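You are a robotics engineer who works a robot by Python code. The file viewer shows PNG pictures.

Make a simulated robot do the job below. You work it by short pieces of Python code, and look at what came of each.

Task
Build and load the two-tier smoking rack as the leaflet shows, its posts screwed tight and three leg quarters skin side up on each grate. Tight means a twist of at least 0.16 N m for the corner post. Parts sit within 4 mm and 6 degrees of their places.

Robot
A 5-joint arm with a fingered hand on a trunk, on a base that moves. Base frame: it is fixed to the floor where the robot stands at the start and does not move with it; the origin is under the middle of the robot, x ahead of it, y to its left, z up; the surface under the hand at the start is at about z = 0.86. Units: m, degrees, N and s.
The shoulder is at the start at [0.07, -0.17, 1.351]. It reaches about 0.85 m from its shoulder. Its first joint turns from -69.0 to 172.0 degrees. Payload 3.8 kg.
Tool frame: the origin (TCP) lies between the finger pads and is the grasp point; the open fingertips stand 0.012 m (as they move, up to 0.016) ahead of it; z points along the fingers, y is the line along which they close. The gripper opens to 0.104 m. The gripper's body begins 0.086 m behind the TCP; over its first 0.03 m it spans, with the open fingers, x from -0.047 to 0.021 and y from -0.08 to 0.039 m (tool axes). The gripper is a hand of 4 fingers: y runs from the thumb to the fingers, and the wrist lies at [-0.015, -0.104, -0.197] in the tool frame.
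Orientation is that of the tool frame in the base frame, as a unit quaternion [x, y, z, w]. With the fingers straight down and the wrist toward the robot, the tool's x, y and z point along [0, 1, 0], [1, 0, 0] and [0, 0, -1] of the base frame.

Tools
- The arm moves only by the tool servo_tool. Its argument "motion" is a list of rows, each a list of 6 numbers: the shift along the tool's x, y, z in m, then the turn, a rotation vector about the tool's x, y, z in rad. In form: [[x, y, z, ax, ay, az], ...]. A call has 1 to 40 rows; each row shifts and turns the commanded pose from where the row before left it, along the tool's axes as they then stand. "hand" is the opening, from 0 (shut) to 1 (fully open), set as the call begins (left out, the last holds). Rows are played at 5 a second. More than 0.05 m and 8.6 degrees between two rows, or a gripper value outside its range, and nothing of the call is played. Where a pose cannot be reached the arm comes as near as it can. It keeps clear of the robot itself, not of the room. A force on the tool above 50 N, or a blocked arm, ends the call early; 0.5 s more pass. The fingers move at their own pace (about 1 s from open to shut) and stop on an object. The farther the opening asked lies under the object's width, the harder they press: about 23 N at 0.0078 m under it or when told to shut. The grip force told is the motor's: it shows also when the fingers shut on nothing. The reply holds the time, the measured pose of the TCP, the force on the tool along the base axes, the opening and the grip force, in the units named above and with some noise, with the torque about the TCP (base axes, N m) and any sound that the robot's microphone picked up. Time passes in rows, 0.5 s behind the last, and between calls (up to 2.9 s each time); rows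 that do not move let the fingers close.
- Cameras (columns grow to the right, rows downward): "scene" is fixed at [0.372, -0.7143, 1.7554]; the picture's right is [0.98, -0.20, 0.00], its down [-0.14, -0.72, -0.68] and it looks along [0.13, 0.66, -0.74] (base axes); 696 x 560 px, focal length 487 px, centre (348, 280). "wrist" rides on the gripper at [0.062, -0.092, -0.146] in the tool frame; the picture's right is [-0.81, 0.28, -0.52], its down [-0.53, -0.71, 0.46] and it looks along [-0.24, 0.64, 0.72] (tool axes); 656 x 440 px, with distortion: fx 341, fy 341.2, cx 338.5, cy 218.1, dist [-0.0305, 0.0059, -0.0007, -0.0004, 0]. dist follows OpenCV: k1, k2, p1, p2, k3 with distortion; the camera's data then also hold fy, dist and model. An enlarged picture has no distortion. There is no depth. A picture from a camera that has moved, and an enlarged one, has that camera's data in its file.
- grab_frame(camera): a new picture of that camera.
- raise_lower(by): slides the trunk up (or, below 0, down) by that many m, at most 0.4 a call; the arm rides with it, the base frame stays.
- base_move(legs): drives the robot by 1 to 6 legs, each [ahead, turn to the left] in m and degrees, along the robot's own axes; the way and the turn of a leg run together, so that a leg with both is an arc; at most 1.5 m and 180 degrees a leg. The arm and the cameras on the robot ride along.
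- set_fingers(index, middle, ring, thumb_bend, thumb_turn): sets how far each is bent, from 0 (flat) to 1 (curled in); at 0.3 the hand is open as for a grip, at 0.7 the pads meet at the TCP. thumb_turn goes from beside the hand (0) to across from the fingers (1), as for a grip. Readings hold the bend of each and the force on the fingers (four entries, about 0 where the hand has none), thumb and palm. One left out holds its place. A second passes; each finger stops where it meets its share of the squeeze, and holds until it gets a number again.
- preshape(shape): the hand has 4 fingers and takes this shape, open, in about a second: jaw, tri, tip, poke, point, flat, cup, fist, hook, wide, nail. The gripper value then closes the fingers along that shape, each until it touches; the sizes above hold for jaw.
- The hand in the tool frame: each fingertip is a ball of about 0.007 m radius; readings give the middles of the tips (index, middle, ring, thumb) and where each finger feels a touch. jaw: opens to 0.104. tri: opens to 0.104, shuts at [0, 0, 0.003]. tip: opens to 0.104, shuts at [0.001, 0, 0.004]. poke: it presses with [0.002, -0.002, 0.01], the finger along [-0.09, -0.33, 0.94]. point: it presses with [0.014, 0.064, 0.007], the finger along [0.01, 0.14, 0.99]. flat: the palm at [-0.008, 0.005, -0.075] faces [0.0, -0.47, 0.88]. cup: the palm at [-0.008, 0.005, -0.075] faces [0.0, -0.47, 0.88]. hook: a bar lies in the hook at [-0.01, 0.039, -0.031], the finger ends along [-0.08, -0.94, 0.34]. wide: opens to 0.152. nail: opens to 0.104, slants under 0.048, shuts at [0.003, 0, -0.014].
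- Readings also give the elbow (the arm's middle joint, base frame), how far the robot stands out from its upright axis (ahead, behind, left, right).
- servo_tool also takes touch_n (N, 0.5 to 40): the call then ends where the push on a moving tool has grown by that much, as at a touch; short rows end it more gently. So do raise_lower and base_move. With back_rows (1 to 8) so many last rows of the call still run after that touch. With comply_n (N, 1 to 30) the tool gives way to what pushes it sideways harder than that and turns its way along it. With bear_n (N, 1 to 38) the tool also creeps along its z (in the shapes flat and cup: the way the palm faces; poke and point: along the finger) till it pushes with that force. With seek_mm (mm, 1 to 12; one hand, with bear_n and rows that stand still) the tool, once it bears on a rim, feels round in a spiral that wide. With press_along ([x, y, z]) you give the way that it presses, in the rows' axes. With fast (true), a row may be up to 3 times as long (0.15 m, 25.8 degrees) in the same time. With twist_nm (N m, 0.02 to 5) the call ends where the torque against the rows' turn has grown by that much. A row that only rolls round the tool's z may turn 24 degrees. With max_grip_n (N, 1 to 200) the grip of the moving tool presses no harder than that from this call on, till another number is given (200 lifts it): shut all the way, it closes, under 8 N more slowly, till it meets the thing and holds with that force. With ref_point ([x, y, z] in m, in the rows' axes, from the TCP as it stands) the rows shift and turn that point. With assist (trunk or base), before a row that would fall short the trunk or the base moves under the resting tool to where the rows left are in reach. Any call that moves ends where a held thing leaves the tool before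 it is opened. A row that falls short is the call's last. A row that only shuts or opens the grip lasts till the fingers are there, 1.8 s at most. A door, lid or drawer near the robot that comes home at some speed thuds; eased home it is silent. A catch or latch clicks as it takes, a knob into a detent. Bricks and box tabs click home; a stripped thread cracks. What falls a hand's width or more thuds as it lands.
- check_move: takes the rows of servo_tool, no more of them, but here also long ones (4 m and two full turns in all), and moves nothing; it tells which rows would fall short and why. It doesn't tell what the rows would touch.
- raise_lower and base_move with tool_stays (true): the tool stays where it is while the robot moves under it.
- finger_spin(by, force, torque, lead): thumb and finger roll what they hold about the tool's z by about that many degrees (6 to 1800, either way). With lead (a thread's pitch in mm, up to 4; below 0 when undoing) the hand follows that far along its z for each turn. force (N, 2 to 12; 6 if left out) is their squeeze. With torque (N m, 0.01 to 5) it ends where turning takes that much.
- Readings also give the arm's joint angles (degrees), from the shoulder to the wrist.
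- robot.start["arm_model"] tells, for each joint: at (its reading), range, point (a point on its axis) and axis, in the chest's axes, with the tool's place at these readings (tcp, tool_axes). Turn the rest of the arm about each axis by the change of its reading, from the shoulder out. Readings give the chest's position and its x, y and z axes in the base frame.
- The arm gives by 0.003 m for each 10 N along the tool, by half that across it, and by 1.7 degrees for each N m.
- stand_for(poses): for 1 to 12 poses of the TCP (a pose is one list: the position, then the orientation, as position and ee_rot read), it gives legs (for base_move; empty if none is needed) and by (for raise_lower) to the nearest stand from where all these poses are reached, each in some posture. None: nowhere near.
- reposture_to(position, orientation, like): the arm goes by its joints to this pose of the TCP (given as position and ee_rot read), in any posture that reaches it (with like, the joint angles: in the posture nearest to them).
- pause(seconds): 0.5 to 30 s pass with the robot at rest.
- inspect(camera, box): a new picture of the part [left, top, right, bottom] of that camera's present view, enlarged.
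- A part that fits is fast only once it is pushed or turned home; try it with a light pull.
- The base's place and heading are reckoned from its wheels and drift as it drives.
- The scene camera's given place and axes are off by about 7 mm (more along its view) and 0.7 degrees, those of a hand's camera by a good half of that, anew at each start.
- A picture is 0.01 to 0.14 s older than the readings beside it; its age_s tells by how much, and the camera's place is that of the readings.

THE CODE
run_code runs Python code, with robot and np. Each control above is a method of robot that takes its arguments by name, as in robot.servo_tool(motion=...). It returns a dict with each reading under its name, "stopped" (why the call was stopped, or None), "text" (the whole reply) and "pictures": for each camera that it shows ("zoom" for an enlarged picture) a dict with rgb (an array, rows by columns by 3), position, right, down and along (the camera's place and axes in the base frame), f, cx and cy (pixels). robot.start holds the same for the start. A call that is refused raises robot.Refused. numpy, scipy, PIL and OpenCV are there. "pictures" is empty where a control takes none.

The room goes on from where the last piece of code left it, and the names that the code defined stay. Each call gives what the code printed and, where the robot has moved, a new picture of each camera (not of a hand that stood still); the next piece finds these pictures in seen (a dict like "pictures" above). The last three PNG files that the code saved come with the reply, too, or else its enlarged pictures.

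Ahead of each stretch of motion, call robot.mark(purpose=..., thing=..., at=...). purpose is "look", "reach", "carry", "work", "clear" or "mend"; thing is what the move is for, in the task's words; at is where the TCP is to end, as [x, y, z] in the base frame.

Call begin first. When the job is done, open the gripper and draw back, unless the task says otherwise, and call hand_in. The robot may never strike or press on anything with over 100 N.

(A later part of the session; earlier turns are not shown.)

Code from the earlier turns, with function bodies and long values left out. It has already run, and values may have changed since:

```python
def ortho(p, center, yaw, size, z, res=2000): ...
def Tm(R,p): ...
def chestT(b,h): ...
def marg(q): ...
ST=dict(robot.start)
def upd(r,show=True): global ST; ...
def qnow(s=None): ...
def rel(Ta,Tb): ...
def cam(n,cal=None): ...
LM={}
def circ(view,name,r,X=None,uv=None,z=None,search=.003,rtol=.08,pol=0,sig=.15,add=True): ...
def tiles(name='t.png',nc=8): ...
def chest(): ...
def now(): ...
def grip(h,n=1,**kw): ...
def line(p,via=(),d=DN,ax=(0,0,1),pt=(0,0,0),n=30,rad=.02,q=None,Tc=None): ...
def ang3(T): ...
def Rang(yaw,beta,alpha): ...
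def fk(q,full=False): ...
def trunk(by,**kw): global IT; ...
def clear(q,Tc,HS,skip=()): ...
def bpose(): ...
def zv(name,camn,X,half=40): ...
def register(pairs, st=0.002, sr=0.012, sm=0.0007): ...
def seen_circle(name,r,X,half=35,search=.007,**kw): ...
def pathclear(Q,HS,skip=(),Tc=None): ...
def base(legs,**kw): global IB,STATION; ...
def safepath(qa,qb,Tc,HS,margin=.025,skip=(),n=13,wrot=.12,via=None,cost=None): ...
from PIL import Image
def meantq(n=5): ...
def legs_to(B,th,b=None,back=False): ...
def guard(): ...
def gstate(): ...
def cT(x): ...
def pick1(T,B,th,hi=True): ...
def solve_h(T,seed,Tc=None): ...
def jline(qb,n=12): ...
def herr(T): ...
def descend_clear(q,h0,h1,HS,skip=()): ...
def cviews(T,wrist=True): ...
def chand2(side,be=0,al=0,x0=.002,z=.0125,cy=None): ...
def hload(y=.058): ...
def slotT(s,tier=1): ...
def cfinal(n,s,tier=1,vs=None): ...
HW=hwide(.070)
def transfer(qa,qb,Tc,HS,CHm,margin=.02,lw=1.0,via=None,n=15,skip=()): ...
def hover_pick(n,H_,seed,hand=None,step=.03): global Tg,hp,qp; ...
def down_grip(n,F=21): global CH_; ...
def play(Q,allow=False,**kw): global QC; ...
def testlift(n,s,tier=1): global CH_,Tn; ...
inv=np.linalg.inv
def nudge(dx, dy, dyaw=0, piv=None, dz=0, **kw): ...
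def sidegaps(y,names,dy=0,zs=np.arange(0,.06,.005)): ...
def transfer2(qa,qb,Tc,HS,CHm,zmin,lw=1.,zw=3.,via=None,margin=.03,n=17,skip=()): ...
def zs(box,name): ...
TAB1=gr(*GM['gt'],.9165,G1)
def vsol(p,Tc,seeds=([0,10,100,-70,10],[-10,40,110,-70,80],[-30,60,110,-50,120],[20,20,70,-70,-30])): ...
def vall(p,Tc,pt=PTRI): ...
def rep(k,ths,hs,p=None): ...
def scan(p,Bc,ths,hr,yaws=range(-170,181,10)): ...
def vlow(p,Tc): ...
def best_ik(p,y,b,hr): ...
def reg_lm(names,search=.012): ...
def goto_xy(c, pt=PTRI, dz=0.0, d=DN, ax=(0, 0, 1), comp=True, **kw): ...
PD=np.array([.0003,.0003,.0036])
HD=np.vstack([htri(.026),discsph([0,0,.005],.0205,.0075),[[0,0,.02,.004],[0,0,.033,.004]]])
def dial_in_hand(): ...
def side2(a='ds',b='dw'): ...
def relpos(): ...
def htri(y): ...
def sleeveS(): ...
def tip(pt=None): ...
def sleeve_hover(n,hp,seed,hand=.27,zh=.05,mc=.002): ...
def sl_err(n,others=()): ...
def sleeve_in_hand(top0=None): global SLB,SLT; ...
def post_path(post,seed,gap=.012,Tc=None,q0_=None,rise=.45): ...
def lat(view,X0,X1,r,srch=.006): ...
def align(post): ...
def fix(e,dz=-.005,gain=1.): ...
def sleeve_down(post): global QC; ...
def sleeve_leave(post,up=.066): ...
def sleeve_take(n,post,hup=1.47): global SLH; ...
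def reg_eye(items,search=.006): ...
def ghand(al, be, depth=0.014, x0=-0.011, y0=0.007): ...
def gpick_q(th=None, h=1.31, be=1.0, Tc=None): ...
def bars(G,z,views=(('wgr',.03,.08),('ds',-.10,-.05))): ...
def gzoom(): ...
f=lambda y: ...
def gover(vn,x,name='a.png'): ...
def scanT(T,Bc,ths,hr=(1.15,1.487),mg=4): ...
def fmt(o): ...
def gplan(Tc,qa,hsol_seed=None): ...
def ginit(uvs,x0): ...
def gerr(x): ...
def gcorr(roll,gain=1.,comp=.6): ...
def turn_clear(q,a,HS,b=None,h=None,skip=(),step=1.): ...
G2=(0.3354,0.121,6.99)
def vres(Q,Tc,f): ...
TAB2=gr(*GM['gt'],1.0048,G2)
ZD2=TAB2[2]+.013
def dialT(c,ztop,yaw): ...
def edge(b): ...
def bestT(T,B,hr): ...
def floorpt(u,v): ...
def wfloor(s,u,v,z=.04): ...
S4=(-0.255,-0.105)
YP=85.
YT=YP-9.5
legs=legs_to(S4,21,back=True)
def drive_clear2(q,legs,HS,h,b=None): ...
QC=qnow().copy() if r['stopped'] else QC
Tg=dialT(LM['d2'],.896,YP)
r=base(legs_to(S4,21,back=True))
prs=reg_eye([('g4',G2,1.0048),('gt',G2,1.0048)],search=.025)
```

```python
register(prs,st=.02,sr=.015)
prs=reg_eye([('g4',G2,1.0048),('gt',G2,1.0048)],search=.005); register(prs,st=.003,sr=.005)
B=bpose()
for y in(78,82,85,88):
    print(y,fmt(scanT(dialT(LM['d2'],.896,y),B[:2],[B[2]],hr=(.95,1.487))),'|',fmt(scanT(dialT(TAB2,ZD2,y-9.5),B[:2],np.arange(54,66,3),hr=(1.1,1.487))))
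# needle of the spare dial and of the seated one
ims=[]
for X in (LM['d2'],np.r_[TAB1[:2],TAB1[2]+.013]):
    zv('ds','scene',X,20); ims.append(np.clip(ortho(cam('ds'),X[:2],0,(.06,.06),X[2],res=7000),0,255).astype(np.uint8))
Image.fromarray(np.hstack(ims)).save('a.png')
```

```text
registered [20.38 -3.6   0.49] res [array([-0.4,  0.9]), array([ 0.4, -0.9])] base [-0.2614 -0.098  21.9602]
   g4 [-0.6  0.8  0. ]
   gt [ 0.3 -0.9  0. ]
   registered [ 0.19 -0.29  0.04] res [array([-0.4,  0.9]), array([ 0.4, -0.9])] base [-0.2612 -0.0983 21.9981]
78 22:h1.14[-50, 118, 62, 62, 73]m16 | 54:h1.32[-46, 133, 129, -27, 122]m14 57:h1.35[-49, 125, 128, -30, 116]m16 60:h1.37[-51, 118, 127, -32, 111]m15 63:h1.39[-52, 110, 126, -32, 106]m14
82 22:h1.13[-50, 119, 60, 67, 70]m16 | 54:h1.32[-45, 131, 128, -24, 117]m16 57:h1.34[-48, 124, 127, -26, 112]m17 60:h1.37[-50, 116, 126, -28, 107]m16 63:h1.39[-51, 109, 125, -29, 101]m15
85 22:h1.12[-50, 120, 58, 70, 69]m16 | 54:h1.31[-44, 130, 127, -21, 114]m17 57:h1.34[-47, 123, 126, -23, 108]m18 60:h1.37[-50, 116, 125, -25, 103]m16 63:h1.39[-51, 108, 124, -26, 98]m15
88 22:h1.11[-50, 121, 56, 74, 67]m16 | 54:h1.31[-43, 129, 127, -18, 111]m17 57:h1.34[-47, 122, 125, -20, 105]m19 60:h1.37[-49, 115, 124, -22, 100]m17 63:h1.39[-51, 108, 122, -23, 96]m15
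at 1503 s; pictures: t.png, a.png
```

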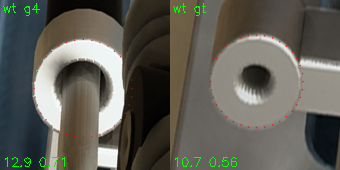

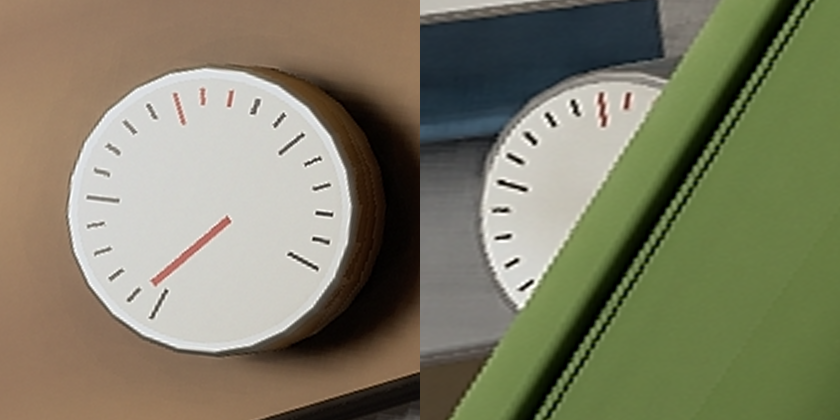

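```python
guard(); YP=82.; Tg=dialT(LM['d2'],.896,YP); hp,qp=solve_h(Tg,[-50,119,60,67,70]); H3=htri(.04)
Q=jline(qp,12); print(hp,qp,pathclear(Q,HW),descend_clear(qp,chest()[2,3],hp+.03,H3))
robot.mark(purpose='reach',thing='dial thermometer',at=Tg[:3,3].tolist())
r=upd(robot.preshape(shape='tri'))
r=play(Q,step=.03,ang=6,hold=1,free=False,hand=.52)
r=trunk(-(now()[2,3]-Tg[2,3]-.05)); print(ST['fingertips'],herr(Tg))
```

```text
1.1302762232091355 [-49.5749 118.9892  59.8923  66.6805  70.4613] (0.1563, 'pNR') (0.0306, 'peg3')
t 1504.0 stop None p [0.3184, -0.2932, 1.1313] yaw 103.2 zax [-0.092 -0.037 -0.995] F [-0.1, -0.5, 0.5] Tq [0.0, -0.01, -0.01] w 0.0969 g 0.0 q [-51.2, 129.8, 0.0, 76.0, 0.0, 64.6, 63.5] chest [-0.2533, -0.092, 1.3836]
t 1506.5 stop None p [0.37, -0.3985, 1.1505] yaw 81.9 zax [ 0.     0.002 -1.   ] F [-0.3, 0.3, 0.5] Tq [-0.01, 0.04, 0.02] w 0.0537 g 0.0 q [-49.4, 119.1, 0.0, 59.5, 0.0, 67.2, 70.5] chest [-0.2534, -0.0923, 1.3836]
   rows 6 now [ 0.364  -0.402   1.1512] err [1.  0.4 3.1 1.3 1.3 2.1] []
t 1509.1 stop None p [0.3711, -0.3976, 0.9452] yaw 81.9 zax [ 0.     0.002 -1.   ] F [-0.1, -0.8, -0.4] Tq [0.01, 0.03, -0.03] w 0.0537 g 0.1 q [-49.3, 119.2, 0.0, 59.3, 0.0, 67.5, 70.7] chest [-0.2525, -0.0919, 1.1762]
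   trunk []
[[0.0092, 0.0338, 0.0047], [-0.009, 0.0337, 0.0039], [-0.0251, -0.0067, -0.0548], [-0.0003, -0.0344, 0.0036]] (array([ 1.7, -0. , 50.8]), array([0.1, 0.1, 0. ]))
at 1509 s; pictures: scene, wrist
```

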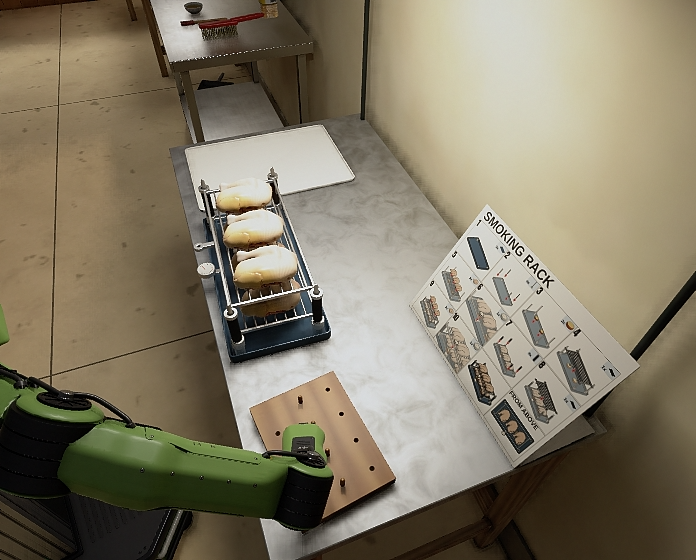

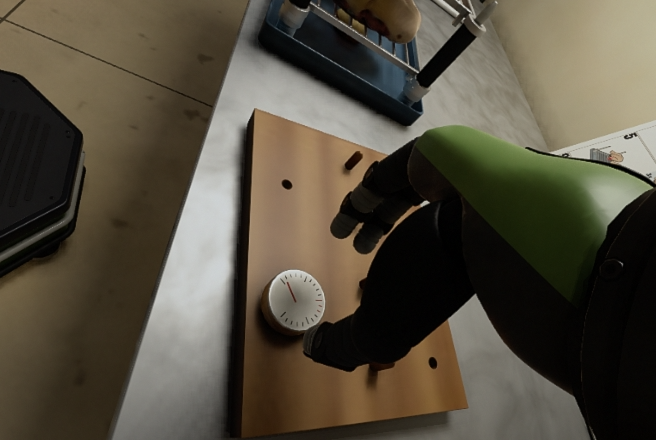

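```python
prs=reg_lm(['d2'],search=.008); register(prs,st=.003,sr=.003,sm=.0004)
prs=reg_lm(['d2'],search=.003); print(herr(Tg))
def needle(vn,X):
    im=ortho(cam(vn),X[:2],0,(.05,.05),X[2],res=8000).astype(float); red=im[...,0]-(im[...,1]+im[...,2])/2
    ii,jj=np.mgrid[:400,:400]; a=(200-ii)/8; b=(200-jj)/8; rr=np.hypot(a,b); w=np.maximum(0,red-np.percentile(red[rr<13],80)-8)*((rr>3)&(rr<12.5))
    m=np.array([(w*a).sum(),(w*b).sum()])/w.sum(); d=np.stack([a-m[0],b-m[1]],-1); C=np.einsum('ij,ijk,ijl->kl',w,d,d); v=np.linalg.eigh(C)[1][:,1]; v*=np.sign(v@m)
    return round(float(np.degrees(np.arctan2(v[1],v[0]))),1),round(float(np.degrees(np.arctan2(m[1],m[0]))),1),np.clip(im,0,255).astype(np.uint8)
n1=needle('wt',LM['d2']); X1=np.r_[TAB1[:2],TAB1[2]+.013]; zv('ds','scene',X1,20); c=circ('ds','d1',.0202,X=X1,add=False,search=.004,rtol=.03); n2=needle('ds',c); print(n1[:2],n2[:2],c)
Image.fromarray(np.hstack([n1[2],n2[2]])).save('a.png')
```

```text
d2 [-0.9  2.   0. ]
   registered [ 1.11 -1.57 -0.04] res [array([-0.,  0.])] base [-0.2598 -0.1    21.996 ]
   d2 [-0.1  0.1  0. ]
(array([ 2.6, -2. , 50.8]), array([0.1, 0.1, 0. ]))
(129.5, 149.5) (122.0, 144.9) [0.2127 0.1077 0.9295]
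at 1509 s; pictures: t.png, a.png
```

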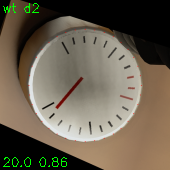

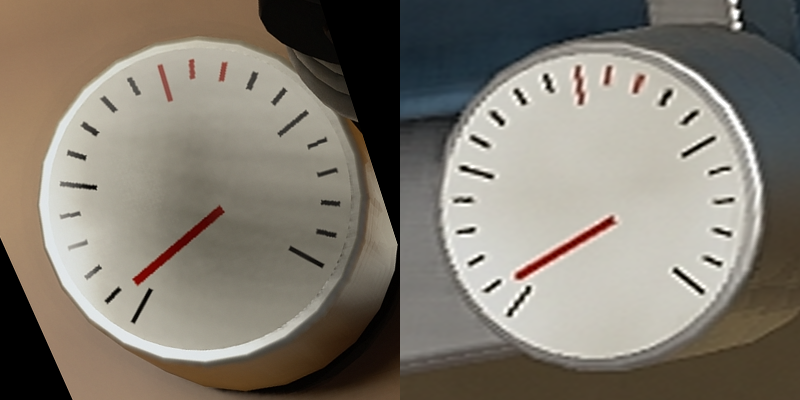

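```python
guard(); r=goto_xy(LM['d2'],pt=PD,dz=-.012)
prs=reg_lm(['d2'],search=.003); c=prs[0][1]; e=(now()@np.r_[PD,1])[:2]-c[:2]; print('offset mm',(e*1e3).round(1)); assert np.linalg.norm(e)<.0028
r=trunk(.891-(now()@np.r_[PD,1])[2],touch_n=2.5); print(r['stopped']); assert not r['stopped']
grip(.2,n=2,max_grip_n=8); gstate(); print(ST['fingertips'], (now()@np.r_[PD,1]))
```

```text
t 1510.1 stop None p [0.3684, -0.3946, 0.9327] yaw 80.7 zax [ 0.002 -0.    -1.   ] F [0.4, 0.2, -0.3] Tq [0.03, 0.01, 0.04] w 0.0537 g 0.0 q [-49.7, 118.4, 0.0, 61.5, 0.0, 64.3, 70.8] chest [-0.254, -0.0923, 1.1779]
   rows 3 now [ 0.3624 -0.4016  0.9319] err [0.9 0.1 3.6 0.4 1.2 1.4] []
   d2 [ 0.5 -0.9  0. ]
offset mm [-1.   1.1]
t 1513.0 stop None p [0.3682, -0.3959, 0.8952] yaw 80.7 zax [ 0.002 -0.002 -1.   ] F [-0.4, 0.4, 0.6] Tq [0.02, 0.01, -0.01] w 0.0537 g 0.0 q [-49.9, 118.3, 0.0, 61.8, 0.0, 63.9, 70.6] chest [-0.2533, -0.0925, 1.1428]
   trunk []
None
t 1514.5 stop None p [0.3682, -0.3959, 0.8952] yaw 80.7 zax [ 0.002 -0.002 -1.   ] F [0.3, 0.0, -0.4] Tq [0.02, -0.03, 0.01] w 0.0342 g 8.6 q [-49.9, 118.3, 0.0, 61.8, 0.0, 63.9, 70.6] chest [-0.2534, -0.0923, 1.1428]
    [3.5, 3.7, 0.1, 0.0, 7.2, 0.1] [[0.0088, 0.024, 0.0038], [-0.0083, 0.024, 0.0042], [-0.0248, -0.0064, -0.0631], [-0.0001, -0.0254, 0.0029]] ['mean force: [-0.11, 0.19, 0.3]', 'touch: [[0.0077, 0.0188, 0.0038], [-0.0067, 0.0185, 0.0038], -, [0.0001, -0.0206, 0.0033]]']
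   ff [3.5, 3.7, 0.1, 0.0, 7.2, 0.1] bend [0.57, 0.57, 0.99, 0.56, 1.0] cont [[-1.1, -5.2, 0.0], [1.6, -5.5, -0.4], None, [0.2, 4.8, 0.4]] F [-0.11, 0.19, 0.3] Tq [0.02, -0.03, 0.01] ang [80.9 -0.1 -0.1]
[[0.0088, 0.024, 0.0038], [-0.0083, 0.024, 0.0042], [-0.0248, -0.0064, -0.0631], [-0.0001, -0.0254, 0.0029]] [ 0.3611 -0.4013  0.8912  1.    ]
at 1514 s; pictures: scene, wrist, t.png
```

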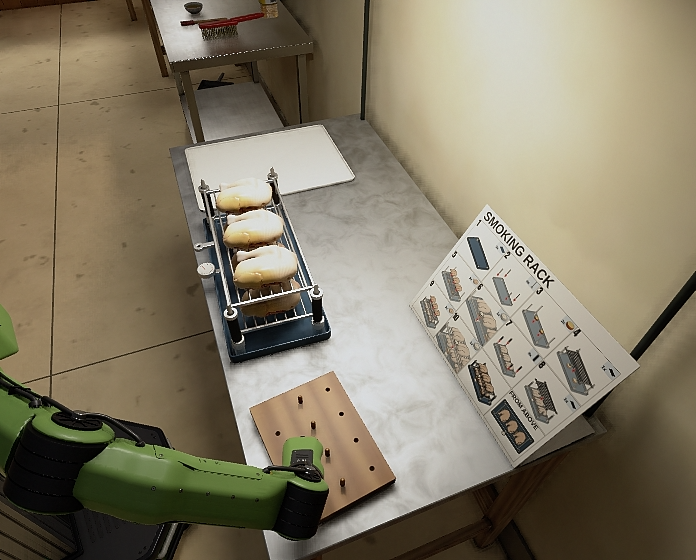

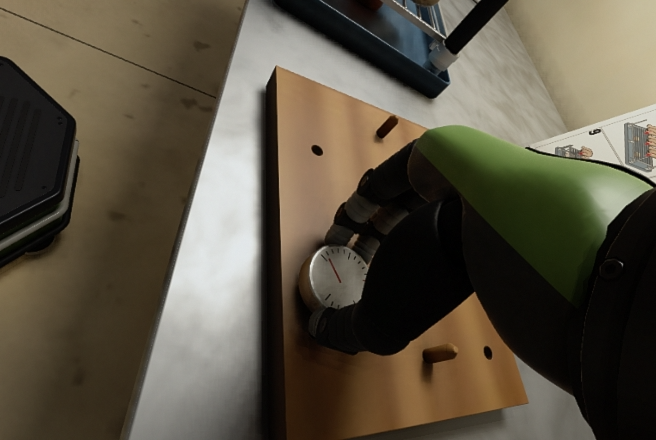

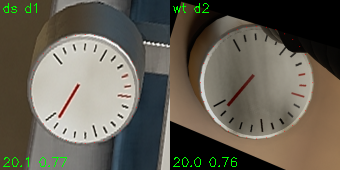

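```python
guard(); c=seen_circle('dial',.0198,LM['d2'],half=45,search=.003,rtol=.03); DH=inv(now())@np.r_[c,1]; YP=ang3(now())[0]; print(DH,YP,needle('wt',c)[:2])
Tt=dialT(TAB2,ZD2,YP-9.2); robot.mark(purpose='carry',thing='dial thermometer',at=Tt[:3,3].tolist())
r=trunk(.022,touch_n=8); print(r['stopped']); gstate(); assert not r['stopped']
d=dial_in_hand(); tiles()
B=bpose(); print(fmt(scanT(Tt,B[:2],np.arange(52,68,2),hr=(1.1,1.487))))
ht,qt=pick1(Tt,B,58); Tc=chest().copy(); Tc[2,3]=1.43
Q=safepath(QC,qt,Tc,HD,margin=.04,cost=lambda T,s:.3*T[:2,2])
for q in Q[::7]: print(q.round(0),(Tc@fk(q))[:3,3].round(3),np.round(ang3(Tc@fk(q))))
print(turn_clear(qt,58-B[2],HD,h=1.43))
```

```text
[-0.0004 -0.0003 -0.0012  1.    ] 80.86515976375836 (129.3, 153.7)
t 1516.3 stop None p [0.3693, -0.3948, 0.9169] yaw 80.7 zax [ 0.002 -0.    -1.   ] F [-0.3, -0.6, -0.2] Tq [0.01, 0.0, 0.02] w 0.0341 g 8.1 q [-49.7, 118.4, 0.0, 61.5, 0.0, 64.3, 70.8] chest [-0.2542, -0.0923, 1.1611]
   trunk ['touch: [[0.0084, 0.019, 0.0042], [-0.0071, 0.0189, 0.0043], -, [-0.0003, -0.0212, 0.0026]]']
None
   ff [3.7, 4.0, 0.0, 0.1, 7.6, 0.0] bend [0.57, 0.57, 1.0, 0.56, 1.0] cont [[-0.4, -5.0, 0.4], [1.2, -5.1, 0.1], None, [-0.2, 4.2, -0.3]] F [-0.11, 0.19, 0.3] Tq [0.01, 0.0, 0.02] ang [80.8  0.  -0.1]
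   dial in hand [-0.8 -0.2 -1.2]
52:h1.29[-42, 137, 129, -22, 122]m10 54:h1.31[-45, 132, 129, -24, 119]m15 56:h1.33[-47, 127, 128, -26, 115]m16 58:h1.35[-49, 122, 127, -28, 112]m17 60:h1.37[-50, 117, 127, -29, 108]m16 62:h1.38[-51, 112, 126, -29, 105]m15 64:h1.40[-52, 107, 125, -30, 101]m14 66:h1.41[-52, 102, 123, -30, 98]m14
   path clearance (0.1005, 'pNR') margin 16
[-50. 118.  62.  64.  71.] [ 0.361 -0.402  1.182] [81. -0. -0.]
[-49. 118.  71.  53.  75.] [ 0.357 -0.369  1.16 ] [76.  0.  0.]
[-48. 118.  80.  41.  79.] [ 0.349 -0.336  1.14 ] [71.  0.  0.]
[-47. 118.  90.  29.  84.] [ 0.336 -0.304  1.122] [66.  0.  0.]
[-47. 118.  99.  15.  90.] [ 0.319 -0.275  1.109] [59.  0.  0.]
[-47. 119. 109.   1.  96.] [ 0.298 -0.249  1.099] [51.  0.  0.]
[-47. 120. 118. -13. 104.] [ 0.272 -0.228  1.095] [43. -0.  0.]
[-49. 122. 127. -28. 112.] [ 0.243 -0.211  1.095] [36. -0.  0.]
(0.0312, 'pNR', 13)
at 1516 s; pictures: scene, wrist, t.png
```

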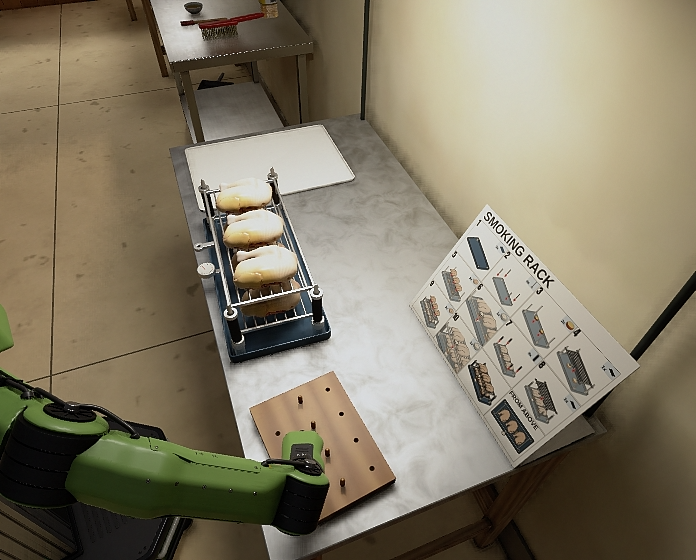

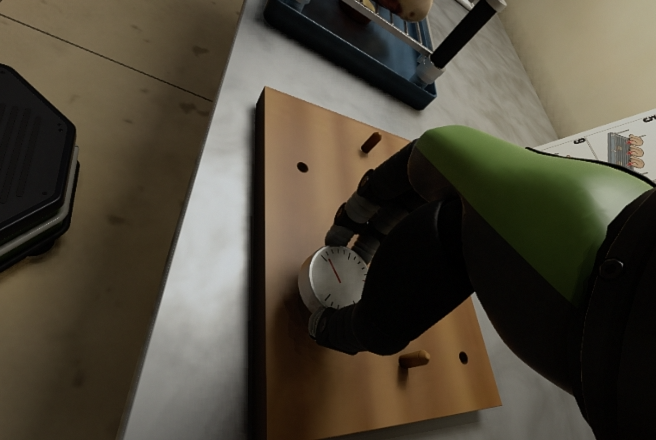

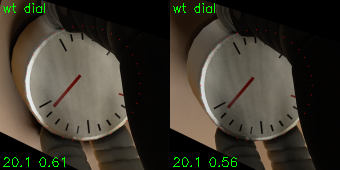

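```python
guard(); r=trunk(1.43-chest()[2,3]); assert not r['stopped']
Q[0]=QC; r=play(Q,step=.02,ang=5,hold=1,free=False); gstate()
r=base([[0,(58-bpose()[2])/1.019]]); gstate()
prs=reg_eye([('gt',G2,1.0048)],search=.012)
```

```text
t 1519.9 stop None p [0.3687, -0.3966, 1.1853] yaw 80.7 zax [ 0.  0. -1.] F [0.9, 0.9, -0.9] Tq [0.0, -0.01, 0.03] w 0.0341 g 8.3 q [-49.8, 118.3, 0.0, 61.5, 0.0, 64.3, 70.7] chest [-0.251, -0.0919, 1.431]
   trunk ['touch: [[0.0087, 0.0194, 0.0045], [-0.0068, 0.0191, 0.0039], -, [-0.0001, -0.0207, 0.0032]]']
t 1523.3 stop None p [0.2483, -0.204, 1.0975] yaw 35.5 zax [ 0.001  0.002 -1.   ] F [-0.7, 0.5, -0.2] Tq [0.01, 0.02, -0.01] w 0.0341 g 7.7 q [-48.5, 122.0, 0.0, 127.6, 0.0, -27.8, 111.5] chest [-0.2531, -0.0927, 1.4312]
   rows 15 now [ 0.242  -0.2108  1.0968] err [-1.   0.5  0.5  1.6 -2.6 -0.2] ['touch: [[0.0083, 0.019, 0.004], [-0.0073, 0.0194, 0.0044], -, [0.0002, -0.0209, 0.0025]]']
   ff [3.7, 4.0, 0.1, 0.0, 7.5, 0.0] bend [0.57, 0.57, 1.0, 0.56, 1.0] cont [[-0.5, -5.0, 0.2], [1.0, -4.6, 0.2], None, [0.3, 4.5, -0.4]] F [-0.11, 0.19, 0.3] Tq [0.01, 0.02, -0.01] ang [35.6  0.1  0.2]
t 1525.8 stop None p [0.2257, 0.0993, 1.0986] yaw 69.7 zax [-0.002  0.002 -1.   ] F [0.5, 0.0, -0.1] Tq [0.02, -0.01, -0.03] w 0.0341 g 8.0 q [-48.5, 122.2, 0.0, 127.4, 0.0, -27.6, 111.7] chest [-0.2531, -0.0902, 1.4315]
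   base [-0.2599 -0.0981 56.984 ] ['touch: [[0.0073, 0.019, 0.0036], [-0.0075, 0.0188, 0.0042], -, [0.0008, -0.0213, 0.0032]]']
   ff [3.5, 3.9, 0.0, 0.0, 7.3, 0.0] bend [0.57, 0.57, 1.0, 0.56, 1.0] cont [[-1.5, -5.0, -0.2], [0.8, -5.2, 0.0], None, [0.9, 4.1, 0.3]] F [-0.11, 0.19, 0.3] Tq [0.02, -0.01, -0.03] ang [70.6  0.   0.1]
   gt [ 1.5 -0.6  0. ]
at 1526 s; pictures: scene, wrist, t.png
```

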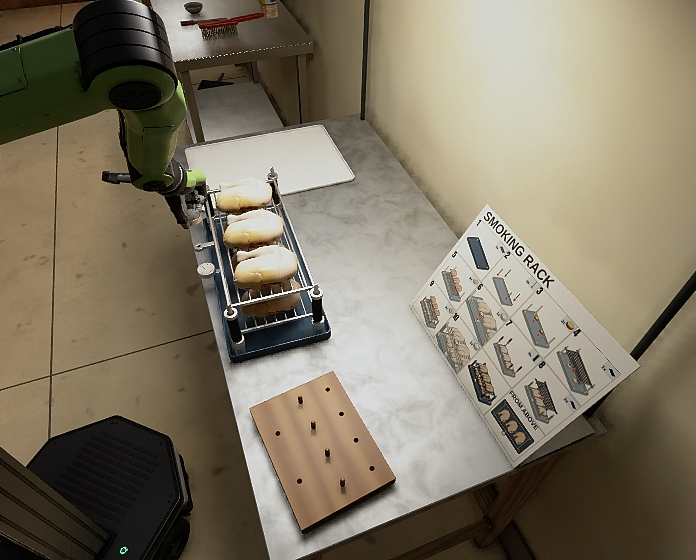

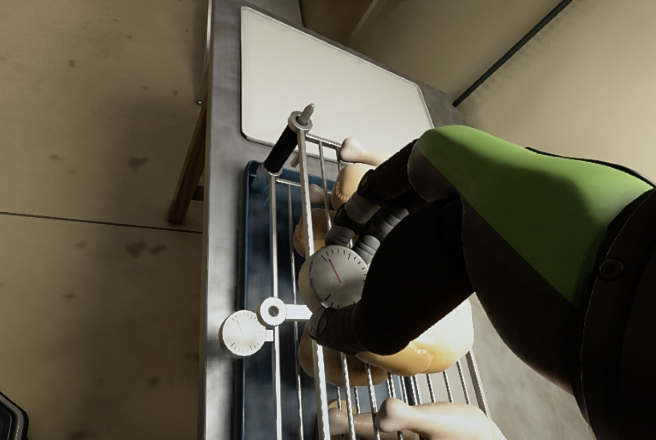

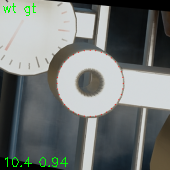

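```python
guard(); register(prs,st=.003,sr=.004,sm=.0004); d=dial_in_hand(); DH=d.copy(); PDH=DH[:3]
print('offset',((now()@DH)[:2]-TAB2[:2])*1e3)
Qd=line(np.r_[TAB2[:2],(now()@DH)[2]-.02],pt=PDH,n=8); print(Qd[-1],ang3(chest()@fk(Qd[-1])),marg(Qd[-1]),pathclear(Qd,HD))
r=goto_xy(TAB2,pt=PDH,dz=-.02)
r=trunk((ZD2+.013+.012)-(now()@DH)[2])
def tabcheck():
    t=seen_circle('gt',.0105,TAB2,rtol=.04,search=.003); d=dial_in_hand(); tiles(); e=(now()@d)[:3]-t
    print('   tab seen',((t-TAB2)*1e3).round(1),'dial-tab mm',(e*1e3).round(1),'ang',np.round(ang3(now()),1)); return t,d,e
t_,d_,e_=tabcheck()
```

```text
registered [-1.33  0.28  0.04] res [array([ 0., -0.])] base [-0.2612 -0.0979 57.0251]
   dial in hand [-0.9 -0.9 -1.2]
offset [ 3.0582 -6.8582]
[-58.9474 139.6354 130.1855 -47.63   146.2911] (np.float64(49.00545275154583), np.float64(1.50567224485094e-15), np.float64(1.0247942787839998e-15)) 7.052638125447935 (0.0357, 'rack2')
t 1527.6 stop None p [0.2222, 0.1077, 1.0781] yaw 48.1 zax [-0.003  0.003 -1.   ] F [0.0, 0.6, 0.4] Tq [0.05, 0.01, -0.01] w 0.0341 g 7.8 q [-58.9, 139.8, 0.0, 130.2, 0.0, -47.6, 146.7] chest [-0.2531, -0.0907, 1.4315]
   rows 8 now [0.2113 0.1075 1.0778] err [-1.1 -0.3  1.2  0.6 -3.5 -0. ] ['touch: [[0.0073, 0.0194, 0.0044], [-0.0069, 0.0191, 0.0041], -, [0.0, -0.0205, 0.0031]]']
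t 1528.7 stop None p [0.2225, 0.1065, 1.0426] yaw 48.2 zax [-0.002  0.001 -1.   ] F [-0.2, 0.0, 0.2] Tq [0.01, -0.05, -0.01] w 0.0341 g 7.9 q [-59.0, 140.0, 0.0, 130.2, 0.0, -47.7, 146.8] chest [-0.2532, -0.0921, 1.3957]
   trunk ['touch: [[0.0074, 0.019, 0.0051], [-0.0068, 0.0197, 0.0036], -, [-0.0003, -0.0212, 0.0028]]']
   dial in hand [-1.3 -0.1 -1.2]
   tab seen [-0.2 -0.3  0. ] dial-tab mm [ 0.5  0.5 38.5] ang [48.9  0.   0.1]
at 1529 s; pictures: scene, wrist, t.png
```

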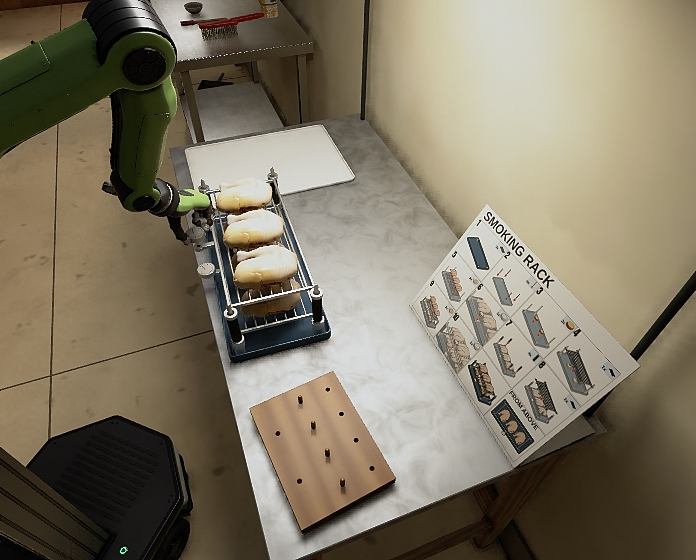

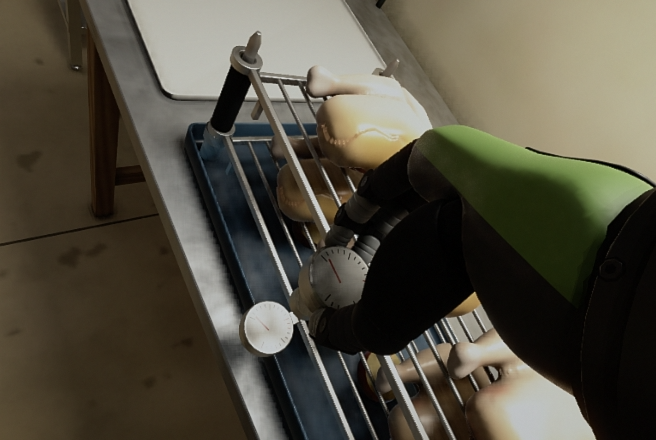

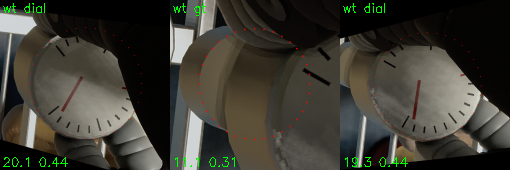

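```python
DH=np.array([-.0009,-.0004,-.0012,1.]); YT=80.87-(129.3-120.7)
def dial_target(c,z,yaw): R=Rang(yaw,0,0); return Tm(R,np.r_[c[:2],z]-R@DH[:3])
Tt=dial_target(TAB2,ZD2,YT); ht,qt=solve_h(Tt,[-48.5,122.2,127.4,-27.6,111.7]); print(YT,ht,qt,rel(chestT(bpose(),ht)@fk(qt),Tt).round(5))
Q=jline(qt,12)
for q in Q[::2]: T=chest()@fk(q); print((T@DH)[:3].round(4),np.round(ang3(T),1),clear(q,chest(),HD))
```

```text
72.27 1.3429036097029172 [-47.7022 124.3661 127.5837 -26.5331 112.5833] [ 0.      0.0001 -0.     -0.0002  0.0001 -0.    ]
[0.2123 0.1046 1.0424] [48.8  0.   0. ] (-0.0003, 'rack2')
[0.2135 0.1031 1.0466] [52.6 -0.8 -0.3] (0.0039, 'rack2')
[0.2141 0.1024 1.0512] [56.6 -1.4 -0.4] (0.0085, 'rack2')
[0.214  0.1024 1.0562] [60.9 -1.5 -0.4] (0.0135, 'rack2')
[0.2134 0.1032 1.0616] [65.3 -1.2 -0.2] (0.0189, 'rack2')
[0.2124 0.1048 1.0675] [69.9 -0.5 -0. ] (0.0248, 'rack2')
at 1529 s; pictures: none, as the robot has not moved
```

```python
guard(); robot.mark(purpose='mend',thing='dial thermometer',at=(chest()@fk(qt))[:3,3].tolist())
r=play(jline(qt,12),step=.015,ang=5,hold=2,free=False); gstate()
t_,d_,e_=tabcheck(); print(needle('wt',(now()@d_)[:3])[:2])
```

```text
t 1530.3 stop None p [0.2216, 0.1075, 1.0701] yaw 71.5 zax [ 0.  0. -1.] F [0.9, -0.5, -0.5] Tq [-0.02, -0.01, 0.02] w 0.0341 g 8.2 q [-47.6, 124.6, 0.0, 127.7, 0.0, -26.7, 112.9] chest [-0.2528, -0.0918, 1.3955]
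   rows 8 now [0.2109 0.1072 1.0703] err [-0.3 -0.7  0.9  1.3  0.4 -1.9] ['mean force: [-0.28, -0.09, -0.28]', 'touch: [[0.0078, 0.0196, 0.0037], [-0.0072, 0.0188, 0.0039], -, [0.0002, -0.0206, 0.0036]]']
   ff [3.5, 3.9, 0.1, 0.0, 7.3, 0.0] bend [0.57, 0.57, 1.0, 0.56, 1.0] cont [[-1.0, -4.4, -0.1], [1.1, -5.2, -0.3], None, [0.3, 4.8, 0.7]] F [-0.28, -0.09, -0.28] Tq [-0.02, -0.01, 0.02] ang [72.2  0.1 -0. ]
   dial in hand [-0.9 -0.9 -1.2]
   tab seen [ 0.4 -0.7  0. ] dial-tab mm [-0.6  1.  66.7] ang [72.2  0.1 -0. ]
(121.0, 139.7)
at 1530 s; pictures: scene, wrist, t.png
```

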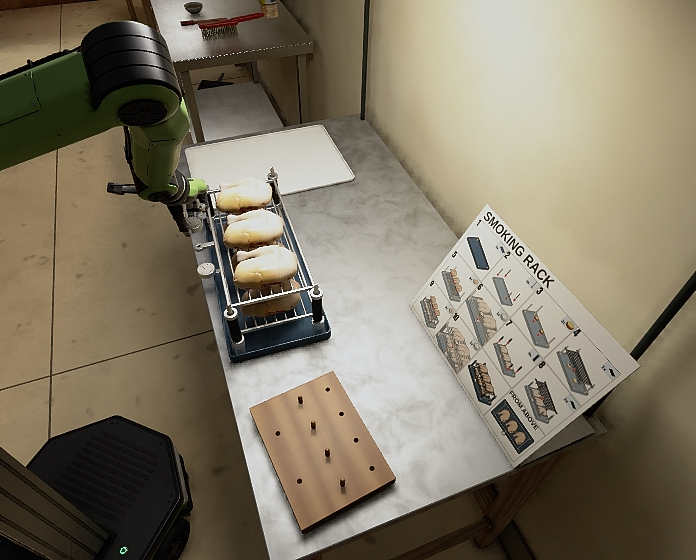

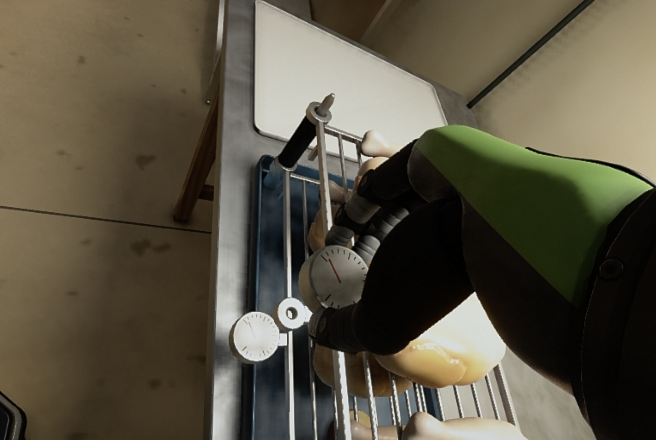

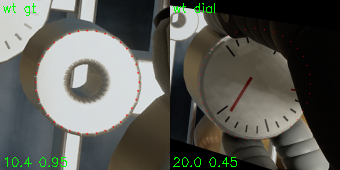

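```python
guard(); DH=d_.copy(); robot.mark(purpose='carry',thing='dial thermometer',at=Tt[:3,3].tolist())
r=trunk((ZD2+.013+.005)-(now()@DH)[2]); print((now()@DH)[:3]-TAB2)
p=zv('ds','scene',TAB2+[0,0,.012],22); Image.fromarray(np.clip((cam('ds')['rgb']/255.)**.65*255,0,255).astype(np.uint8)).save('a.png')
```

```text
t 1531.4 stop None p [0.223, 0.1075, 1.0363] yaw 71.4 zax [-0.002  0.002 -1.   ] F [0.1, 0.4, 1.0] Tq [0.0, -0.01, 0.01] w 0.0341 g 7.5 q [-47.6, 124.6, 0.0, 127.6, 0.0, -26.6, 113.1] chest [-0.2537, -0.0927, 1.3611]
   trunk ['touch: [[0.0082, 0.019, 0.0033], [-0.0065, 0.019, 0.0039], -, [0.0001, -0.0215, 0.0028]]']
[0.     0.0002 0.0322]
at 1531 s; pictures: scene, wrist, a.png
```

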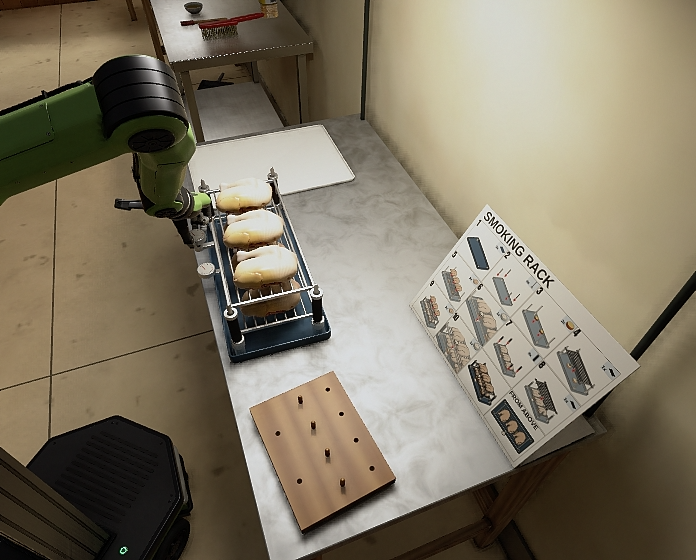

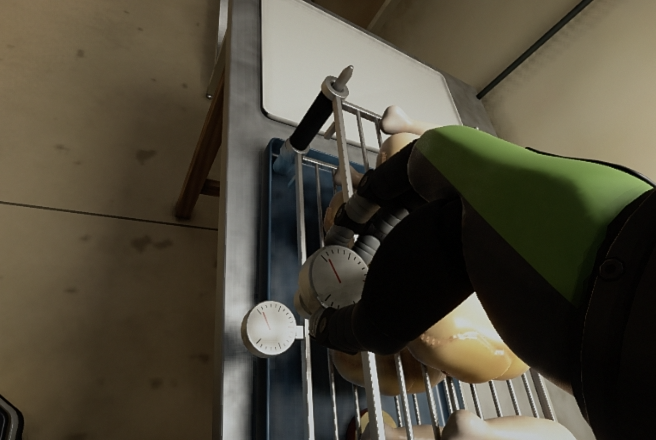

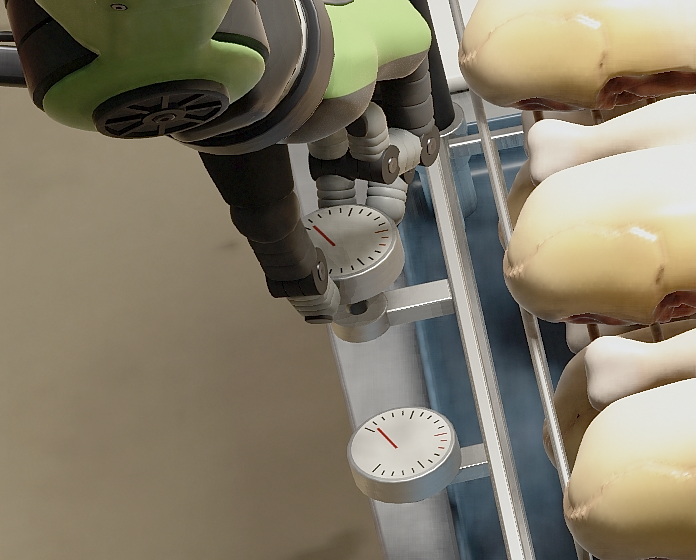

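```python
X=(now()@DH)[:3]; c=circ('ds','dial',.0202,X=X,add=False,search=.003,rtol=.03); tiles(); print('scene: dial-tab',((c-TAB2)*1e3).round(1))
robot.mark(purpose='work',thing='dial thermometer',at=Tt[:3,3].tolist())
r=trunk(-.0195,touch_n=4); QC=qnow().copy() if r['stopped'] else QC; m_=meantq(1); gstate(); print('above seat mm',(((now()@DH)[:3]-np.r_[TAB2[:2],ZD2])*1e3).round(1))
```

```text
scene: dial-tab [-0.3  1.2 32.2]
t 1532.9 stop the force on the tool changed by as much as was asked; the commanded pose is now the measured one p [0.222, 0.108, 1.0233] yaw 71.4 zax [-0.002 -0.002 -1.   ] F [-0.1, -0.8, -0.1] Tq [0.0, 0.03, 0.02] w 0.0342 g 7.5 q [-47.7, 124.8, 0.0, 127.7, 0.0, -26.6, 113.3] chest [-0.2522, -0.0913, 1.3498]
   trunk ['touch: [[0.0077, 0.0184, 0.004], [-0.0065, 0.0189, 0.0036], -, [-0.0003, -0.0209, 0.0032]]', 'stopped: the force on the tool changed by as much as was asked; the commanded pose is now the measured one']
1533.4 [-0.3  -2.   -1.3  -0.05  0.01  0.01] [0. 0. 0. 0. 0. 0.] ['mean force: [-0.37, -1.38, -1.37]', 'touch: [[0.0078, 0.018, 0.0042], [-0.0073, 0.0191, 0.0042], -, [0.0001, -0.0212, 0.0029]]']
   ff [3.3, 3.3, 0.0, 0.0, 7.9, 0.1] bend [0.57, 0.58, 1.0, 0.56, 1.0] cont [[-2.1, -5.0, 0.5], [1.6, -4.4, 0.6], None, [-0.1, 5.9, -0.5]] F [-0.37, -1.38, -1.37] Tq [-0.05, 0.01, 0.01] ang [72.1  0.   0. ]
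above seat mm [0.2 0.9 8.2]
at 1533 s; pictures: scene, wrist, t.png
```

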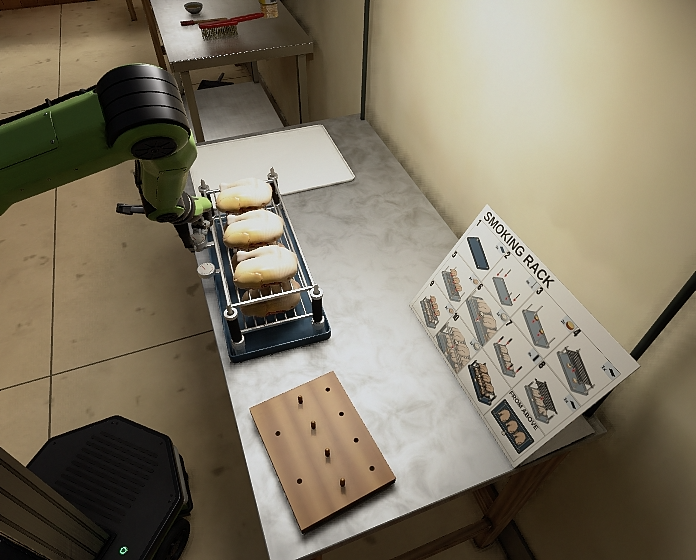

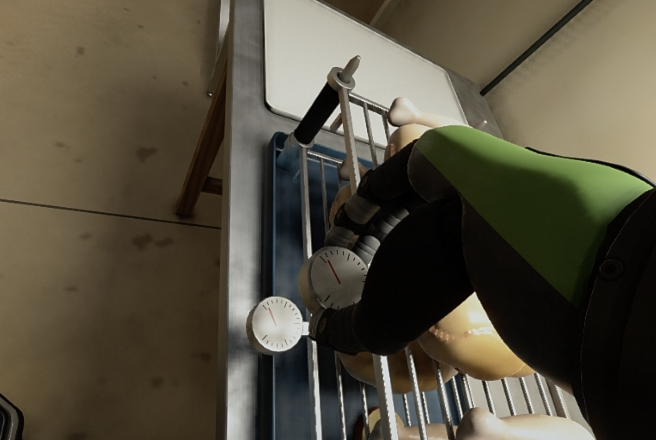

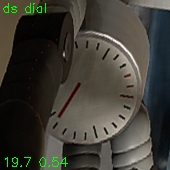

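```python
guard(); grip(.2,n=2,max_grip_n=18); gstate()
h=(now()@DH)[2]-ZD2; print(h)
r=trunk(-(h+.003),touch_n=16); QC=qnow().copy() if r['stopped'] else QC; print([l for l in r['text'].split('\n') if 'heard' in l or 'sound' in l])
m_=meantq(1); gstate(); print('above seat mm',(((now()@DH)[:3]-np.r_[TAB2[:2],ZD2])*1e3).round(1))
```

```text
t 1534.2 stop None p [0.2221, 0.108, 1.0236] yaw 71.4 zax [-0.002  0.    -1.   ] F [-0.4, -3.1, -0.3] Tq [-0.06, -0.01, 0.0] w 0.0317 g 17.8 q [-47.6, 124.9, 0.0, 127.6, 0.0, -26.6, 113.3] chest [-0.2525, -0.0916, 1.3497]
    [8.3, 8.4, 0.1, 0.0, 18.1, 0.0] [[0.0099, 0.023, 0.0037], [-0.0089, 0.0235, 0.0036], [-0.0254, -0.004, -0.0657], [0.0003, -0.0258, 0.0031]] ['mean force: [-0.54, -1.86, -0.87]', 'touch: [[0.0063, 0.0174, 0.0043], [-0.0071, 0.0189, 0.0037], -, [-0.0001, -0.0211, 0.0028]]']
   ff [8.3, 8.4, 0.1, 0.0, 18.1, 0.0] bend [0.58, 0.58, 1.0, 0.56, 1.0] cont [[-3.6, -5.6, 0.6], [1.8, -4.6, 0.1], None, [-0.4, 4.7, -0.3]] F [-0.54, -1.86, -0.87] Tq [-0.06, -0.01, 0.0] ang [72.1  0.   0. ]
0.008243073657991484
t 1535.4 stop None p [0.2226, 0.1074, 1.0172] yaw 71.1 zax [ 0.004  0.001 -1.   ] F [2.7, -3.6, 11.0] Tq [-0.03, 0.0, -0.03] w 0.0316 g 18.5 q [-47.6, 125.5, 0.0, 127.6, 0.0, -26.8, 113.9] chest [-0.2542, -0.0927, 1.3393]
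   trunk ['touch: [[0.0073, 0.0187, 0.0044], [-0.0068, 0.0192, 0.0041], -, [-0.0003, -0.0216, 0.0033]]', 'heard: snap']
['heard: snap']
1535.9 [ 1.4  -4.7  12.4  -0.01  0.    0.  ] [0. 0. 0. 0. 0. 0.] ['mean force: [1.52, -3.85, 11.9]', 'touch: [[0.0065, 0.0171, 0.0041], [-0.0071, 0.0178, 0.0037], -, [0.0003, -0.0219, 0.0035]]']
   ff [8.5, 9.3, 0.1, 0.0, 20.6, 0.0] bend [0.58, 0.58, 1.0, 0.56, 1.0] cont [[-1.2, -4.8, 0.6], [1.8, -4.4, -0.4], None, [0.0, 3.9, 0.4]] F [1.52, -3.85, 11.9] Tq [-0.01, 0.0, 0.0] ang [72.   0.1 -0.1]
above seat mm [ 0.5  2.4 -0.6]
at 1536 s; pictures: scene, wrist
```

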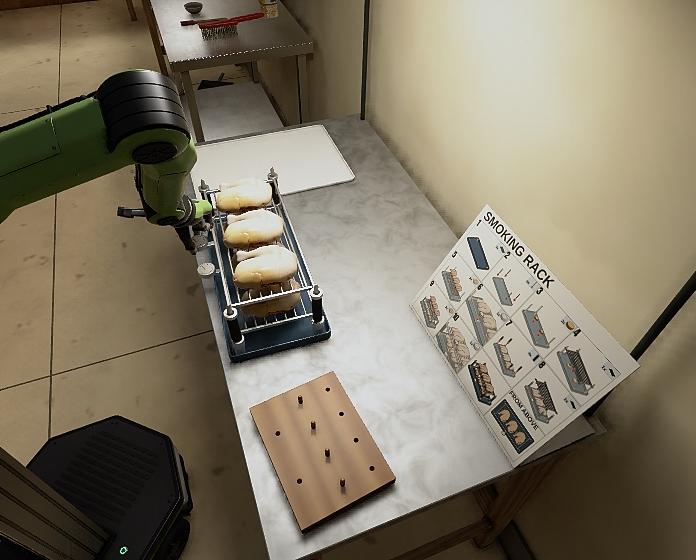

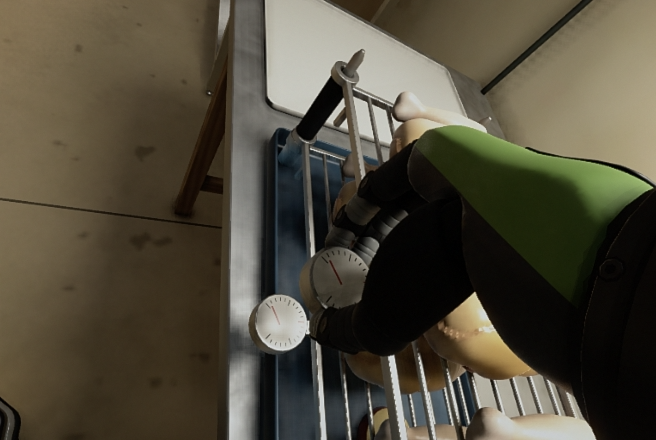

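```python
r=trunk(.0042,touch_n=16); QC=qnow().copy() if r['stopped'] else QC; m_=meantq(1); gstate(); print('above seat mm',(((now()@DH)[:3]-np.r_[TAB2[:2],ZD2])*1e3).round(1))
```

```text
t 1536.7 stop None p [0.2227, 0.1077, 1.0177] yaw 71.1 zax [ 0.002  0.002 -1.   ] F [1.7, -3.8, 3.0] Tq [-0.04, -0.01, 0.01] w 0.0311 g 18.5 q [-47.6, 125.1, 0.0, 127.7, 0.0, -26.7, 113.6] chest [-0.2532, -0.0916, 1.3411]
   trunk ['touch: [[0.0068, 0.0183, 0.0043], [-0.0075, 0.0174, 0.0038], -, [0.0001, -0.0221, 0.0028]]']
1537.2 [ 0.4  -2.8   2.8  -0.07 -0.01  0.01] [0. 0. 0. 0. 0. 0.] ['mean force: [0.5, -2.75, 3.09]', 'touch: [[0.0079, 0.0178, 0.0041], [-0.0066, 0.0183, 0.0039], -, [-0.0002, -0.0223, 0.0025]]']
   ff [8.6, 8.7, 0.0, 0.0, 18.7, 0.0] bend [0.58, 0.58, 1.0, 0.56, 1.0] cont [[0.2, -4.1, 0.6], [2.0, -4.4, -0.1], None, [-0.5, 3.5, -0.6]] F [0.5, -2.75, 3.09] Tq [-0.07, -0.01, 0.01] ang [72.   0.1 -0. ]
above seat mm [-0.2  1.7  0.8]
at 1537 s; pictures: scene, wrist
```

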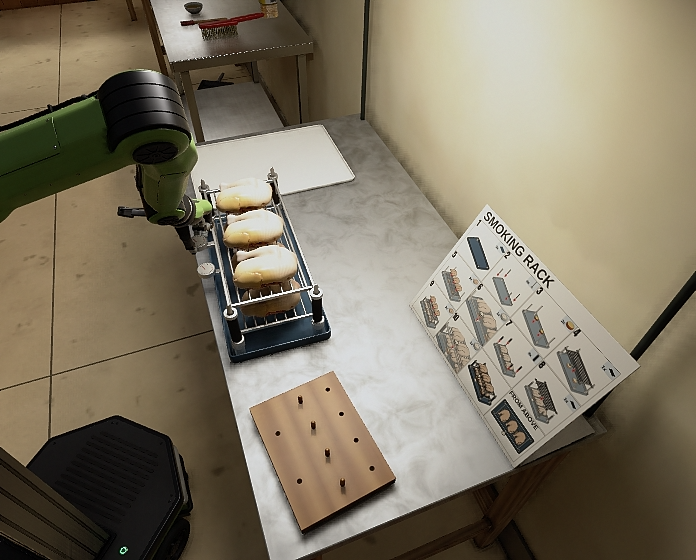

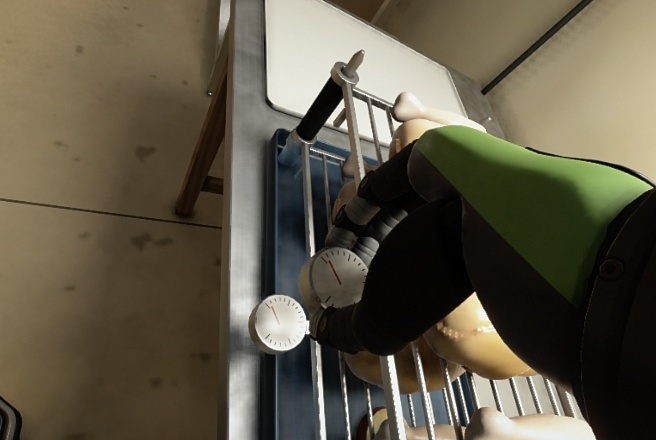

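```python
r=trunk(.003,touch_n=7); QC=qnow().copy() if r['stopped'] else QC; m_=meantq(1); gstate(); print('above seat mm',(((now()@DH)[:3]-np.r_[TAB2[:2],ZD2])*1e3).round(1))
```

```text
t 1538.1 stop None p [0.2227, 0.1082, 1.0184] yaw 71.1 zax [ 0.     0.002 -1.   ] F [-0.1, 0.0, -6.2] Tq [0.06, -0.01, 0.01] w 0.0304 g 18.0 q [-47.6, 124.5, 0.0, 127.7, 0.0, -26.8, 112.9] chest [-0.2527, -0.0916, 1.3433]
   trunk ['touch: [[0.0073, 0.019, 0.0039], [-0.0065, 0.0189, 0.0051], -, [0.0003, -0.0207, 0.0031]]']
1538.6 [-1.   -0.1  -6.5   0.02  0.    0.02] [0. 0. 0. 0. 0. 0.] ['mean force: [-0.08, 0.22, -6.49]', 'touch: [[0.0069, 0.0195, 0.004], [-0.0075, 0.0188, 0.0053], -, [0.0, -0.021, 0.0027]]']
   ff [8.8, 7.9, 0.0, 0.0, 16.3, 0.1] bend [0.58, 0.58, 1.0, 0.56, 1.0] cont [[-1.2, -3.8, -0.1], [1.8, -3.7, 1.5], None, [-0.3, 4.8, -0.4]] F [-0.08, 0.22, -6.49] Tq [0.02, 0.0, 0.02] ang [72.1  0.1  0. ]
above seat mm [-0.3 -0.   1.4]
at 1539 s; pictures: scene, wrist
```

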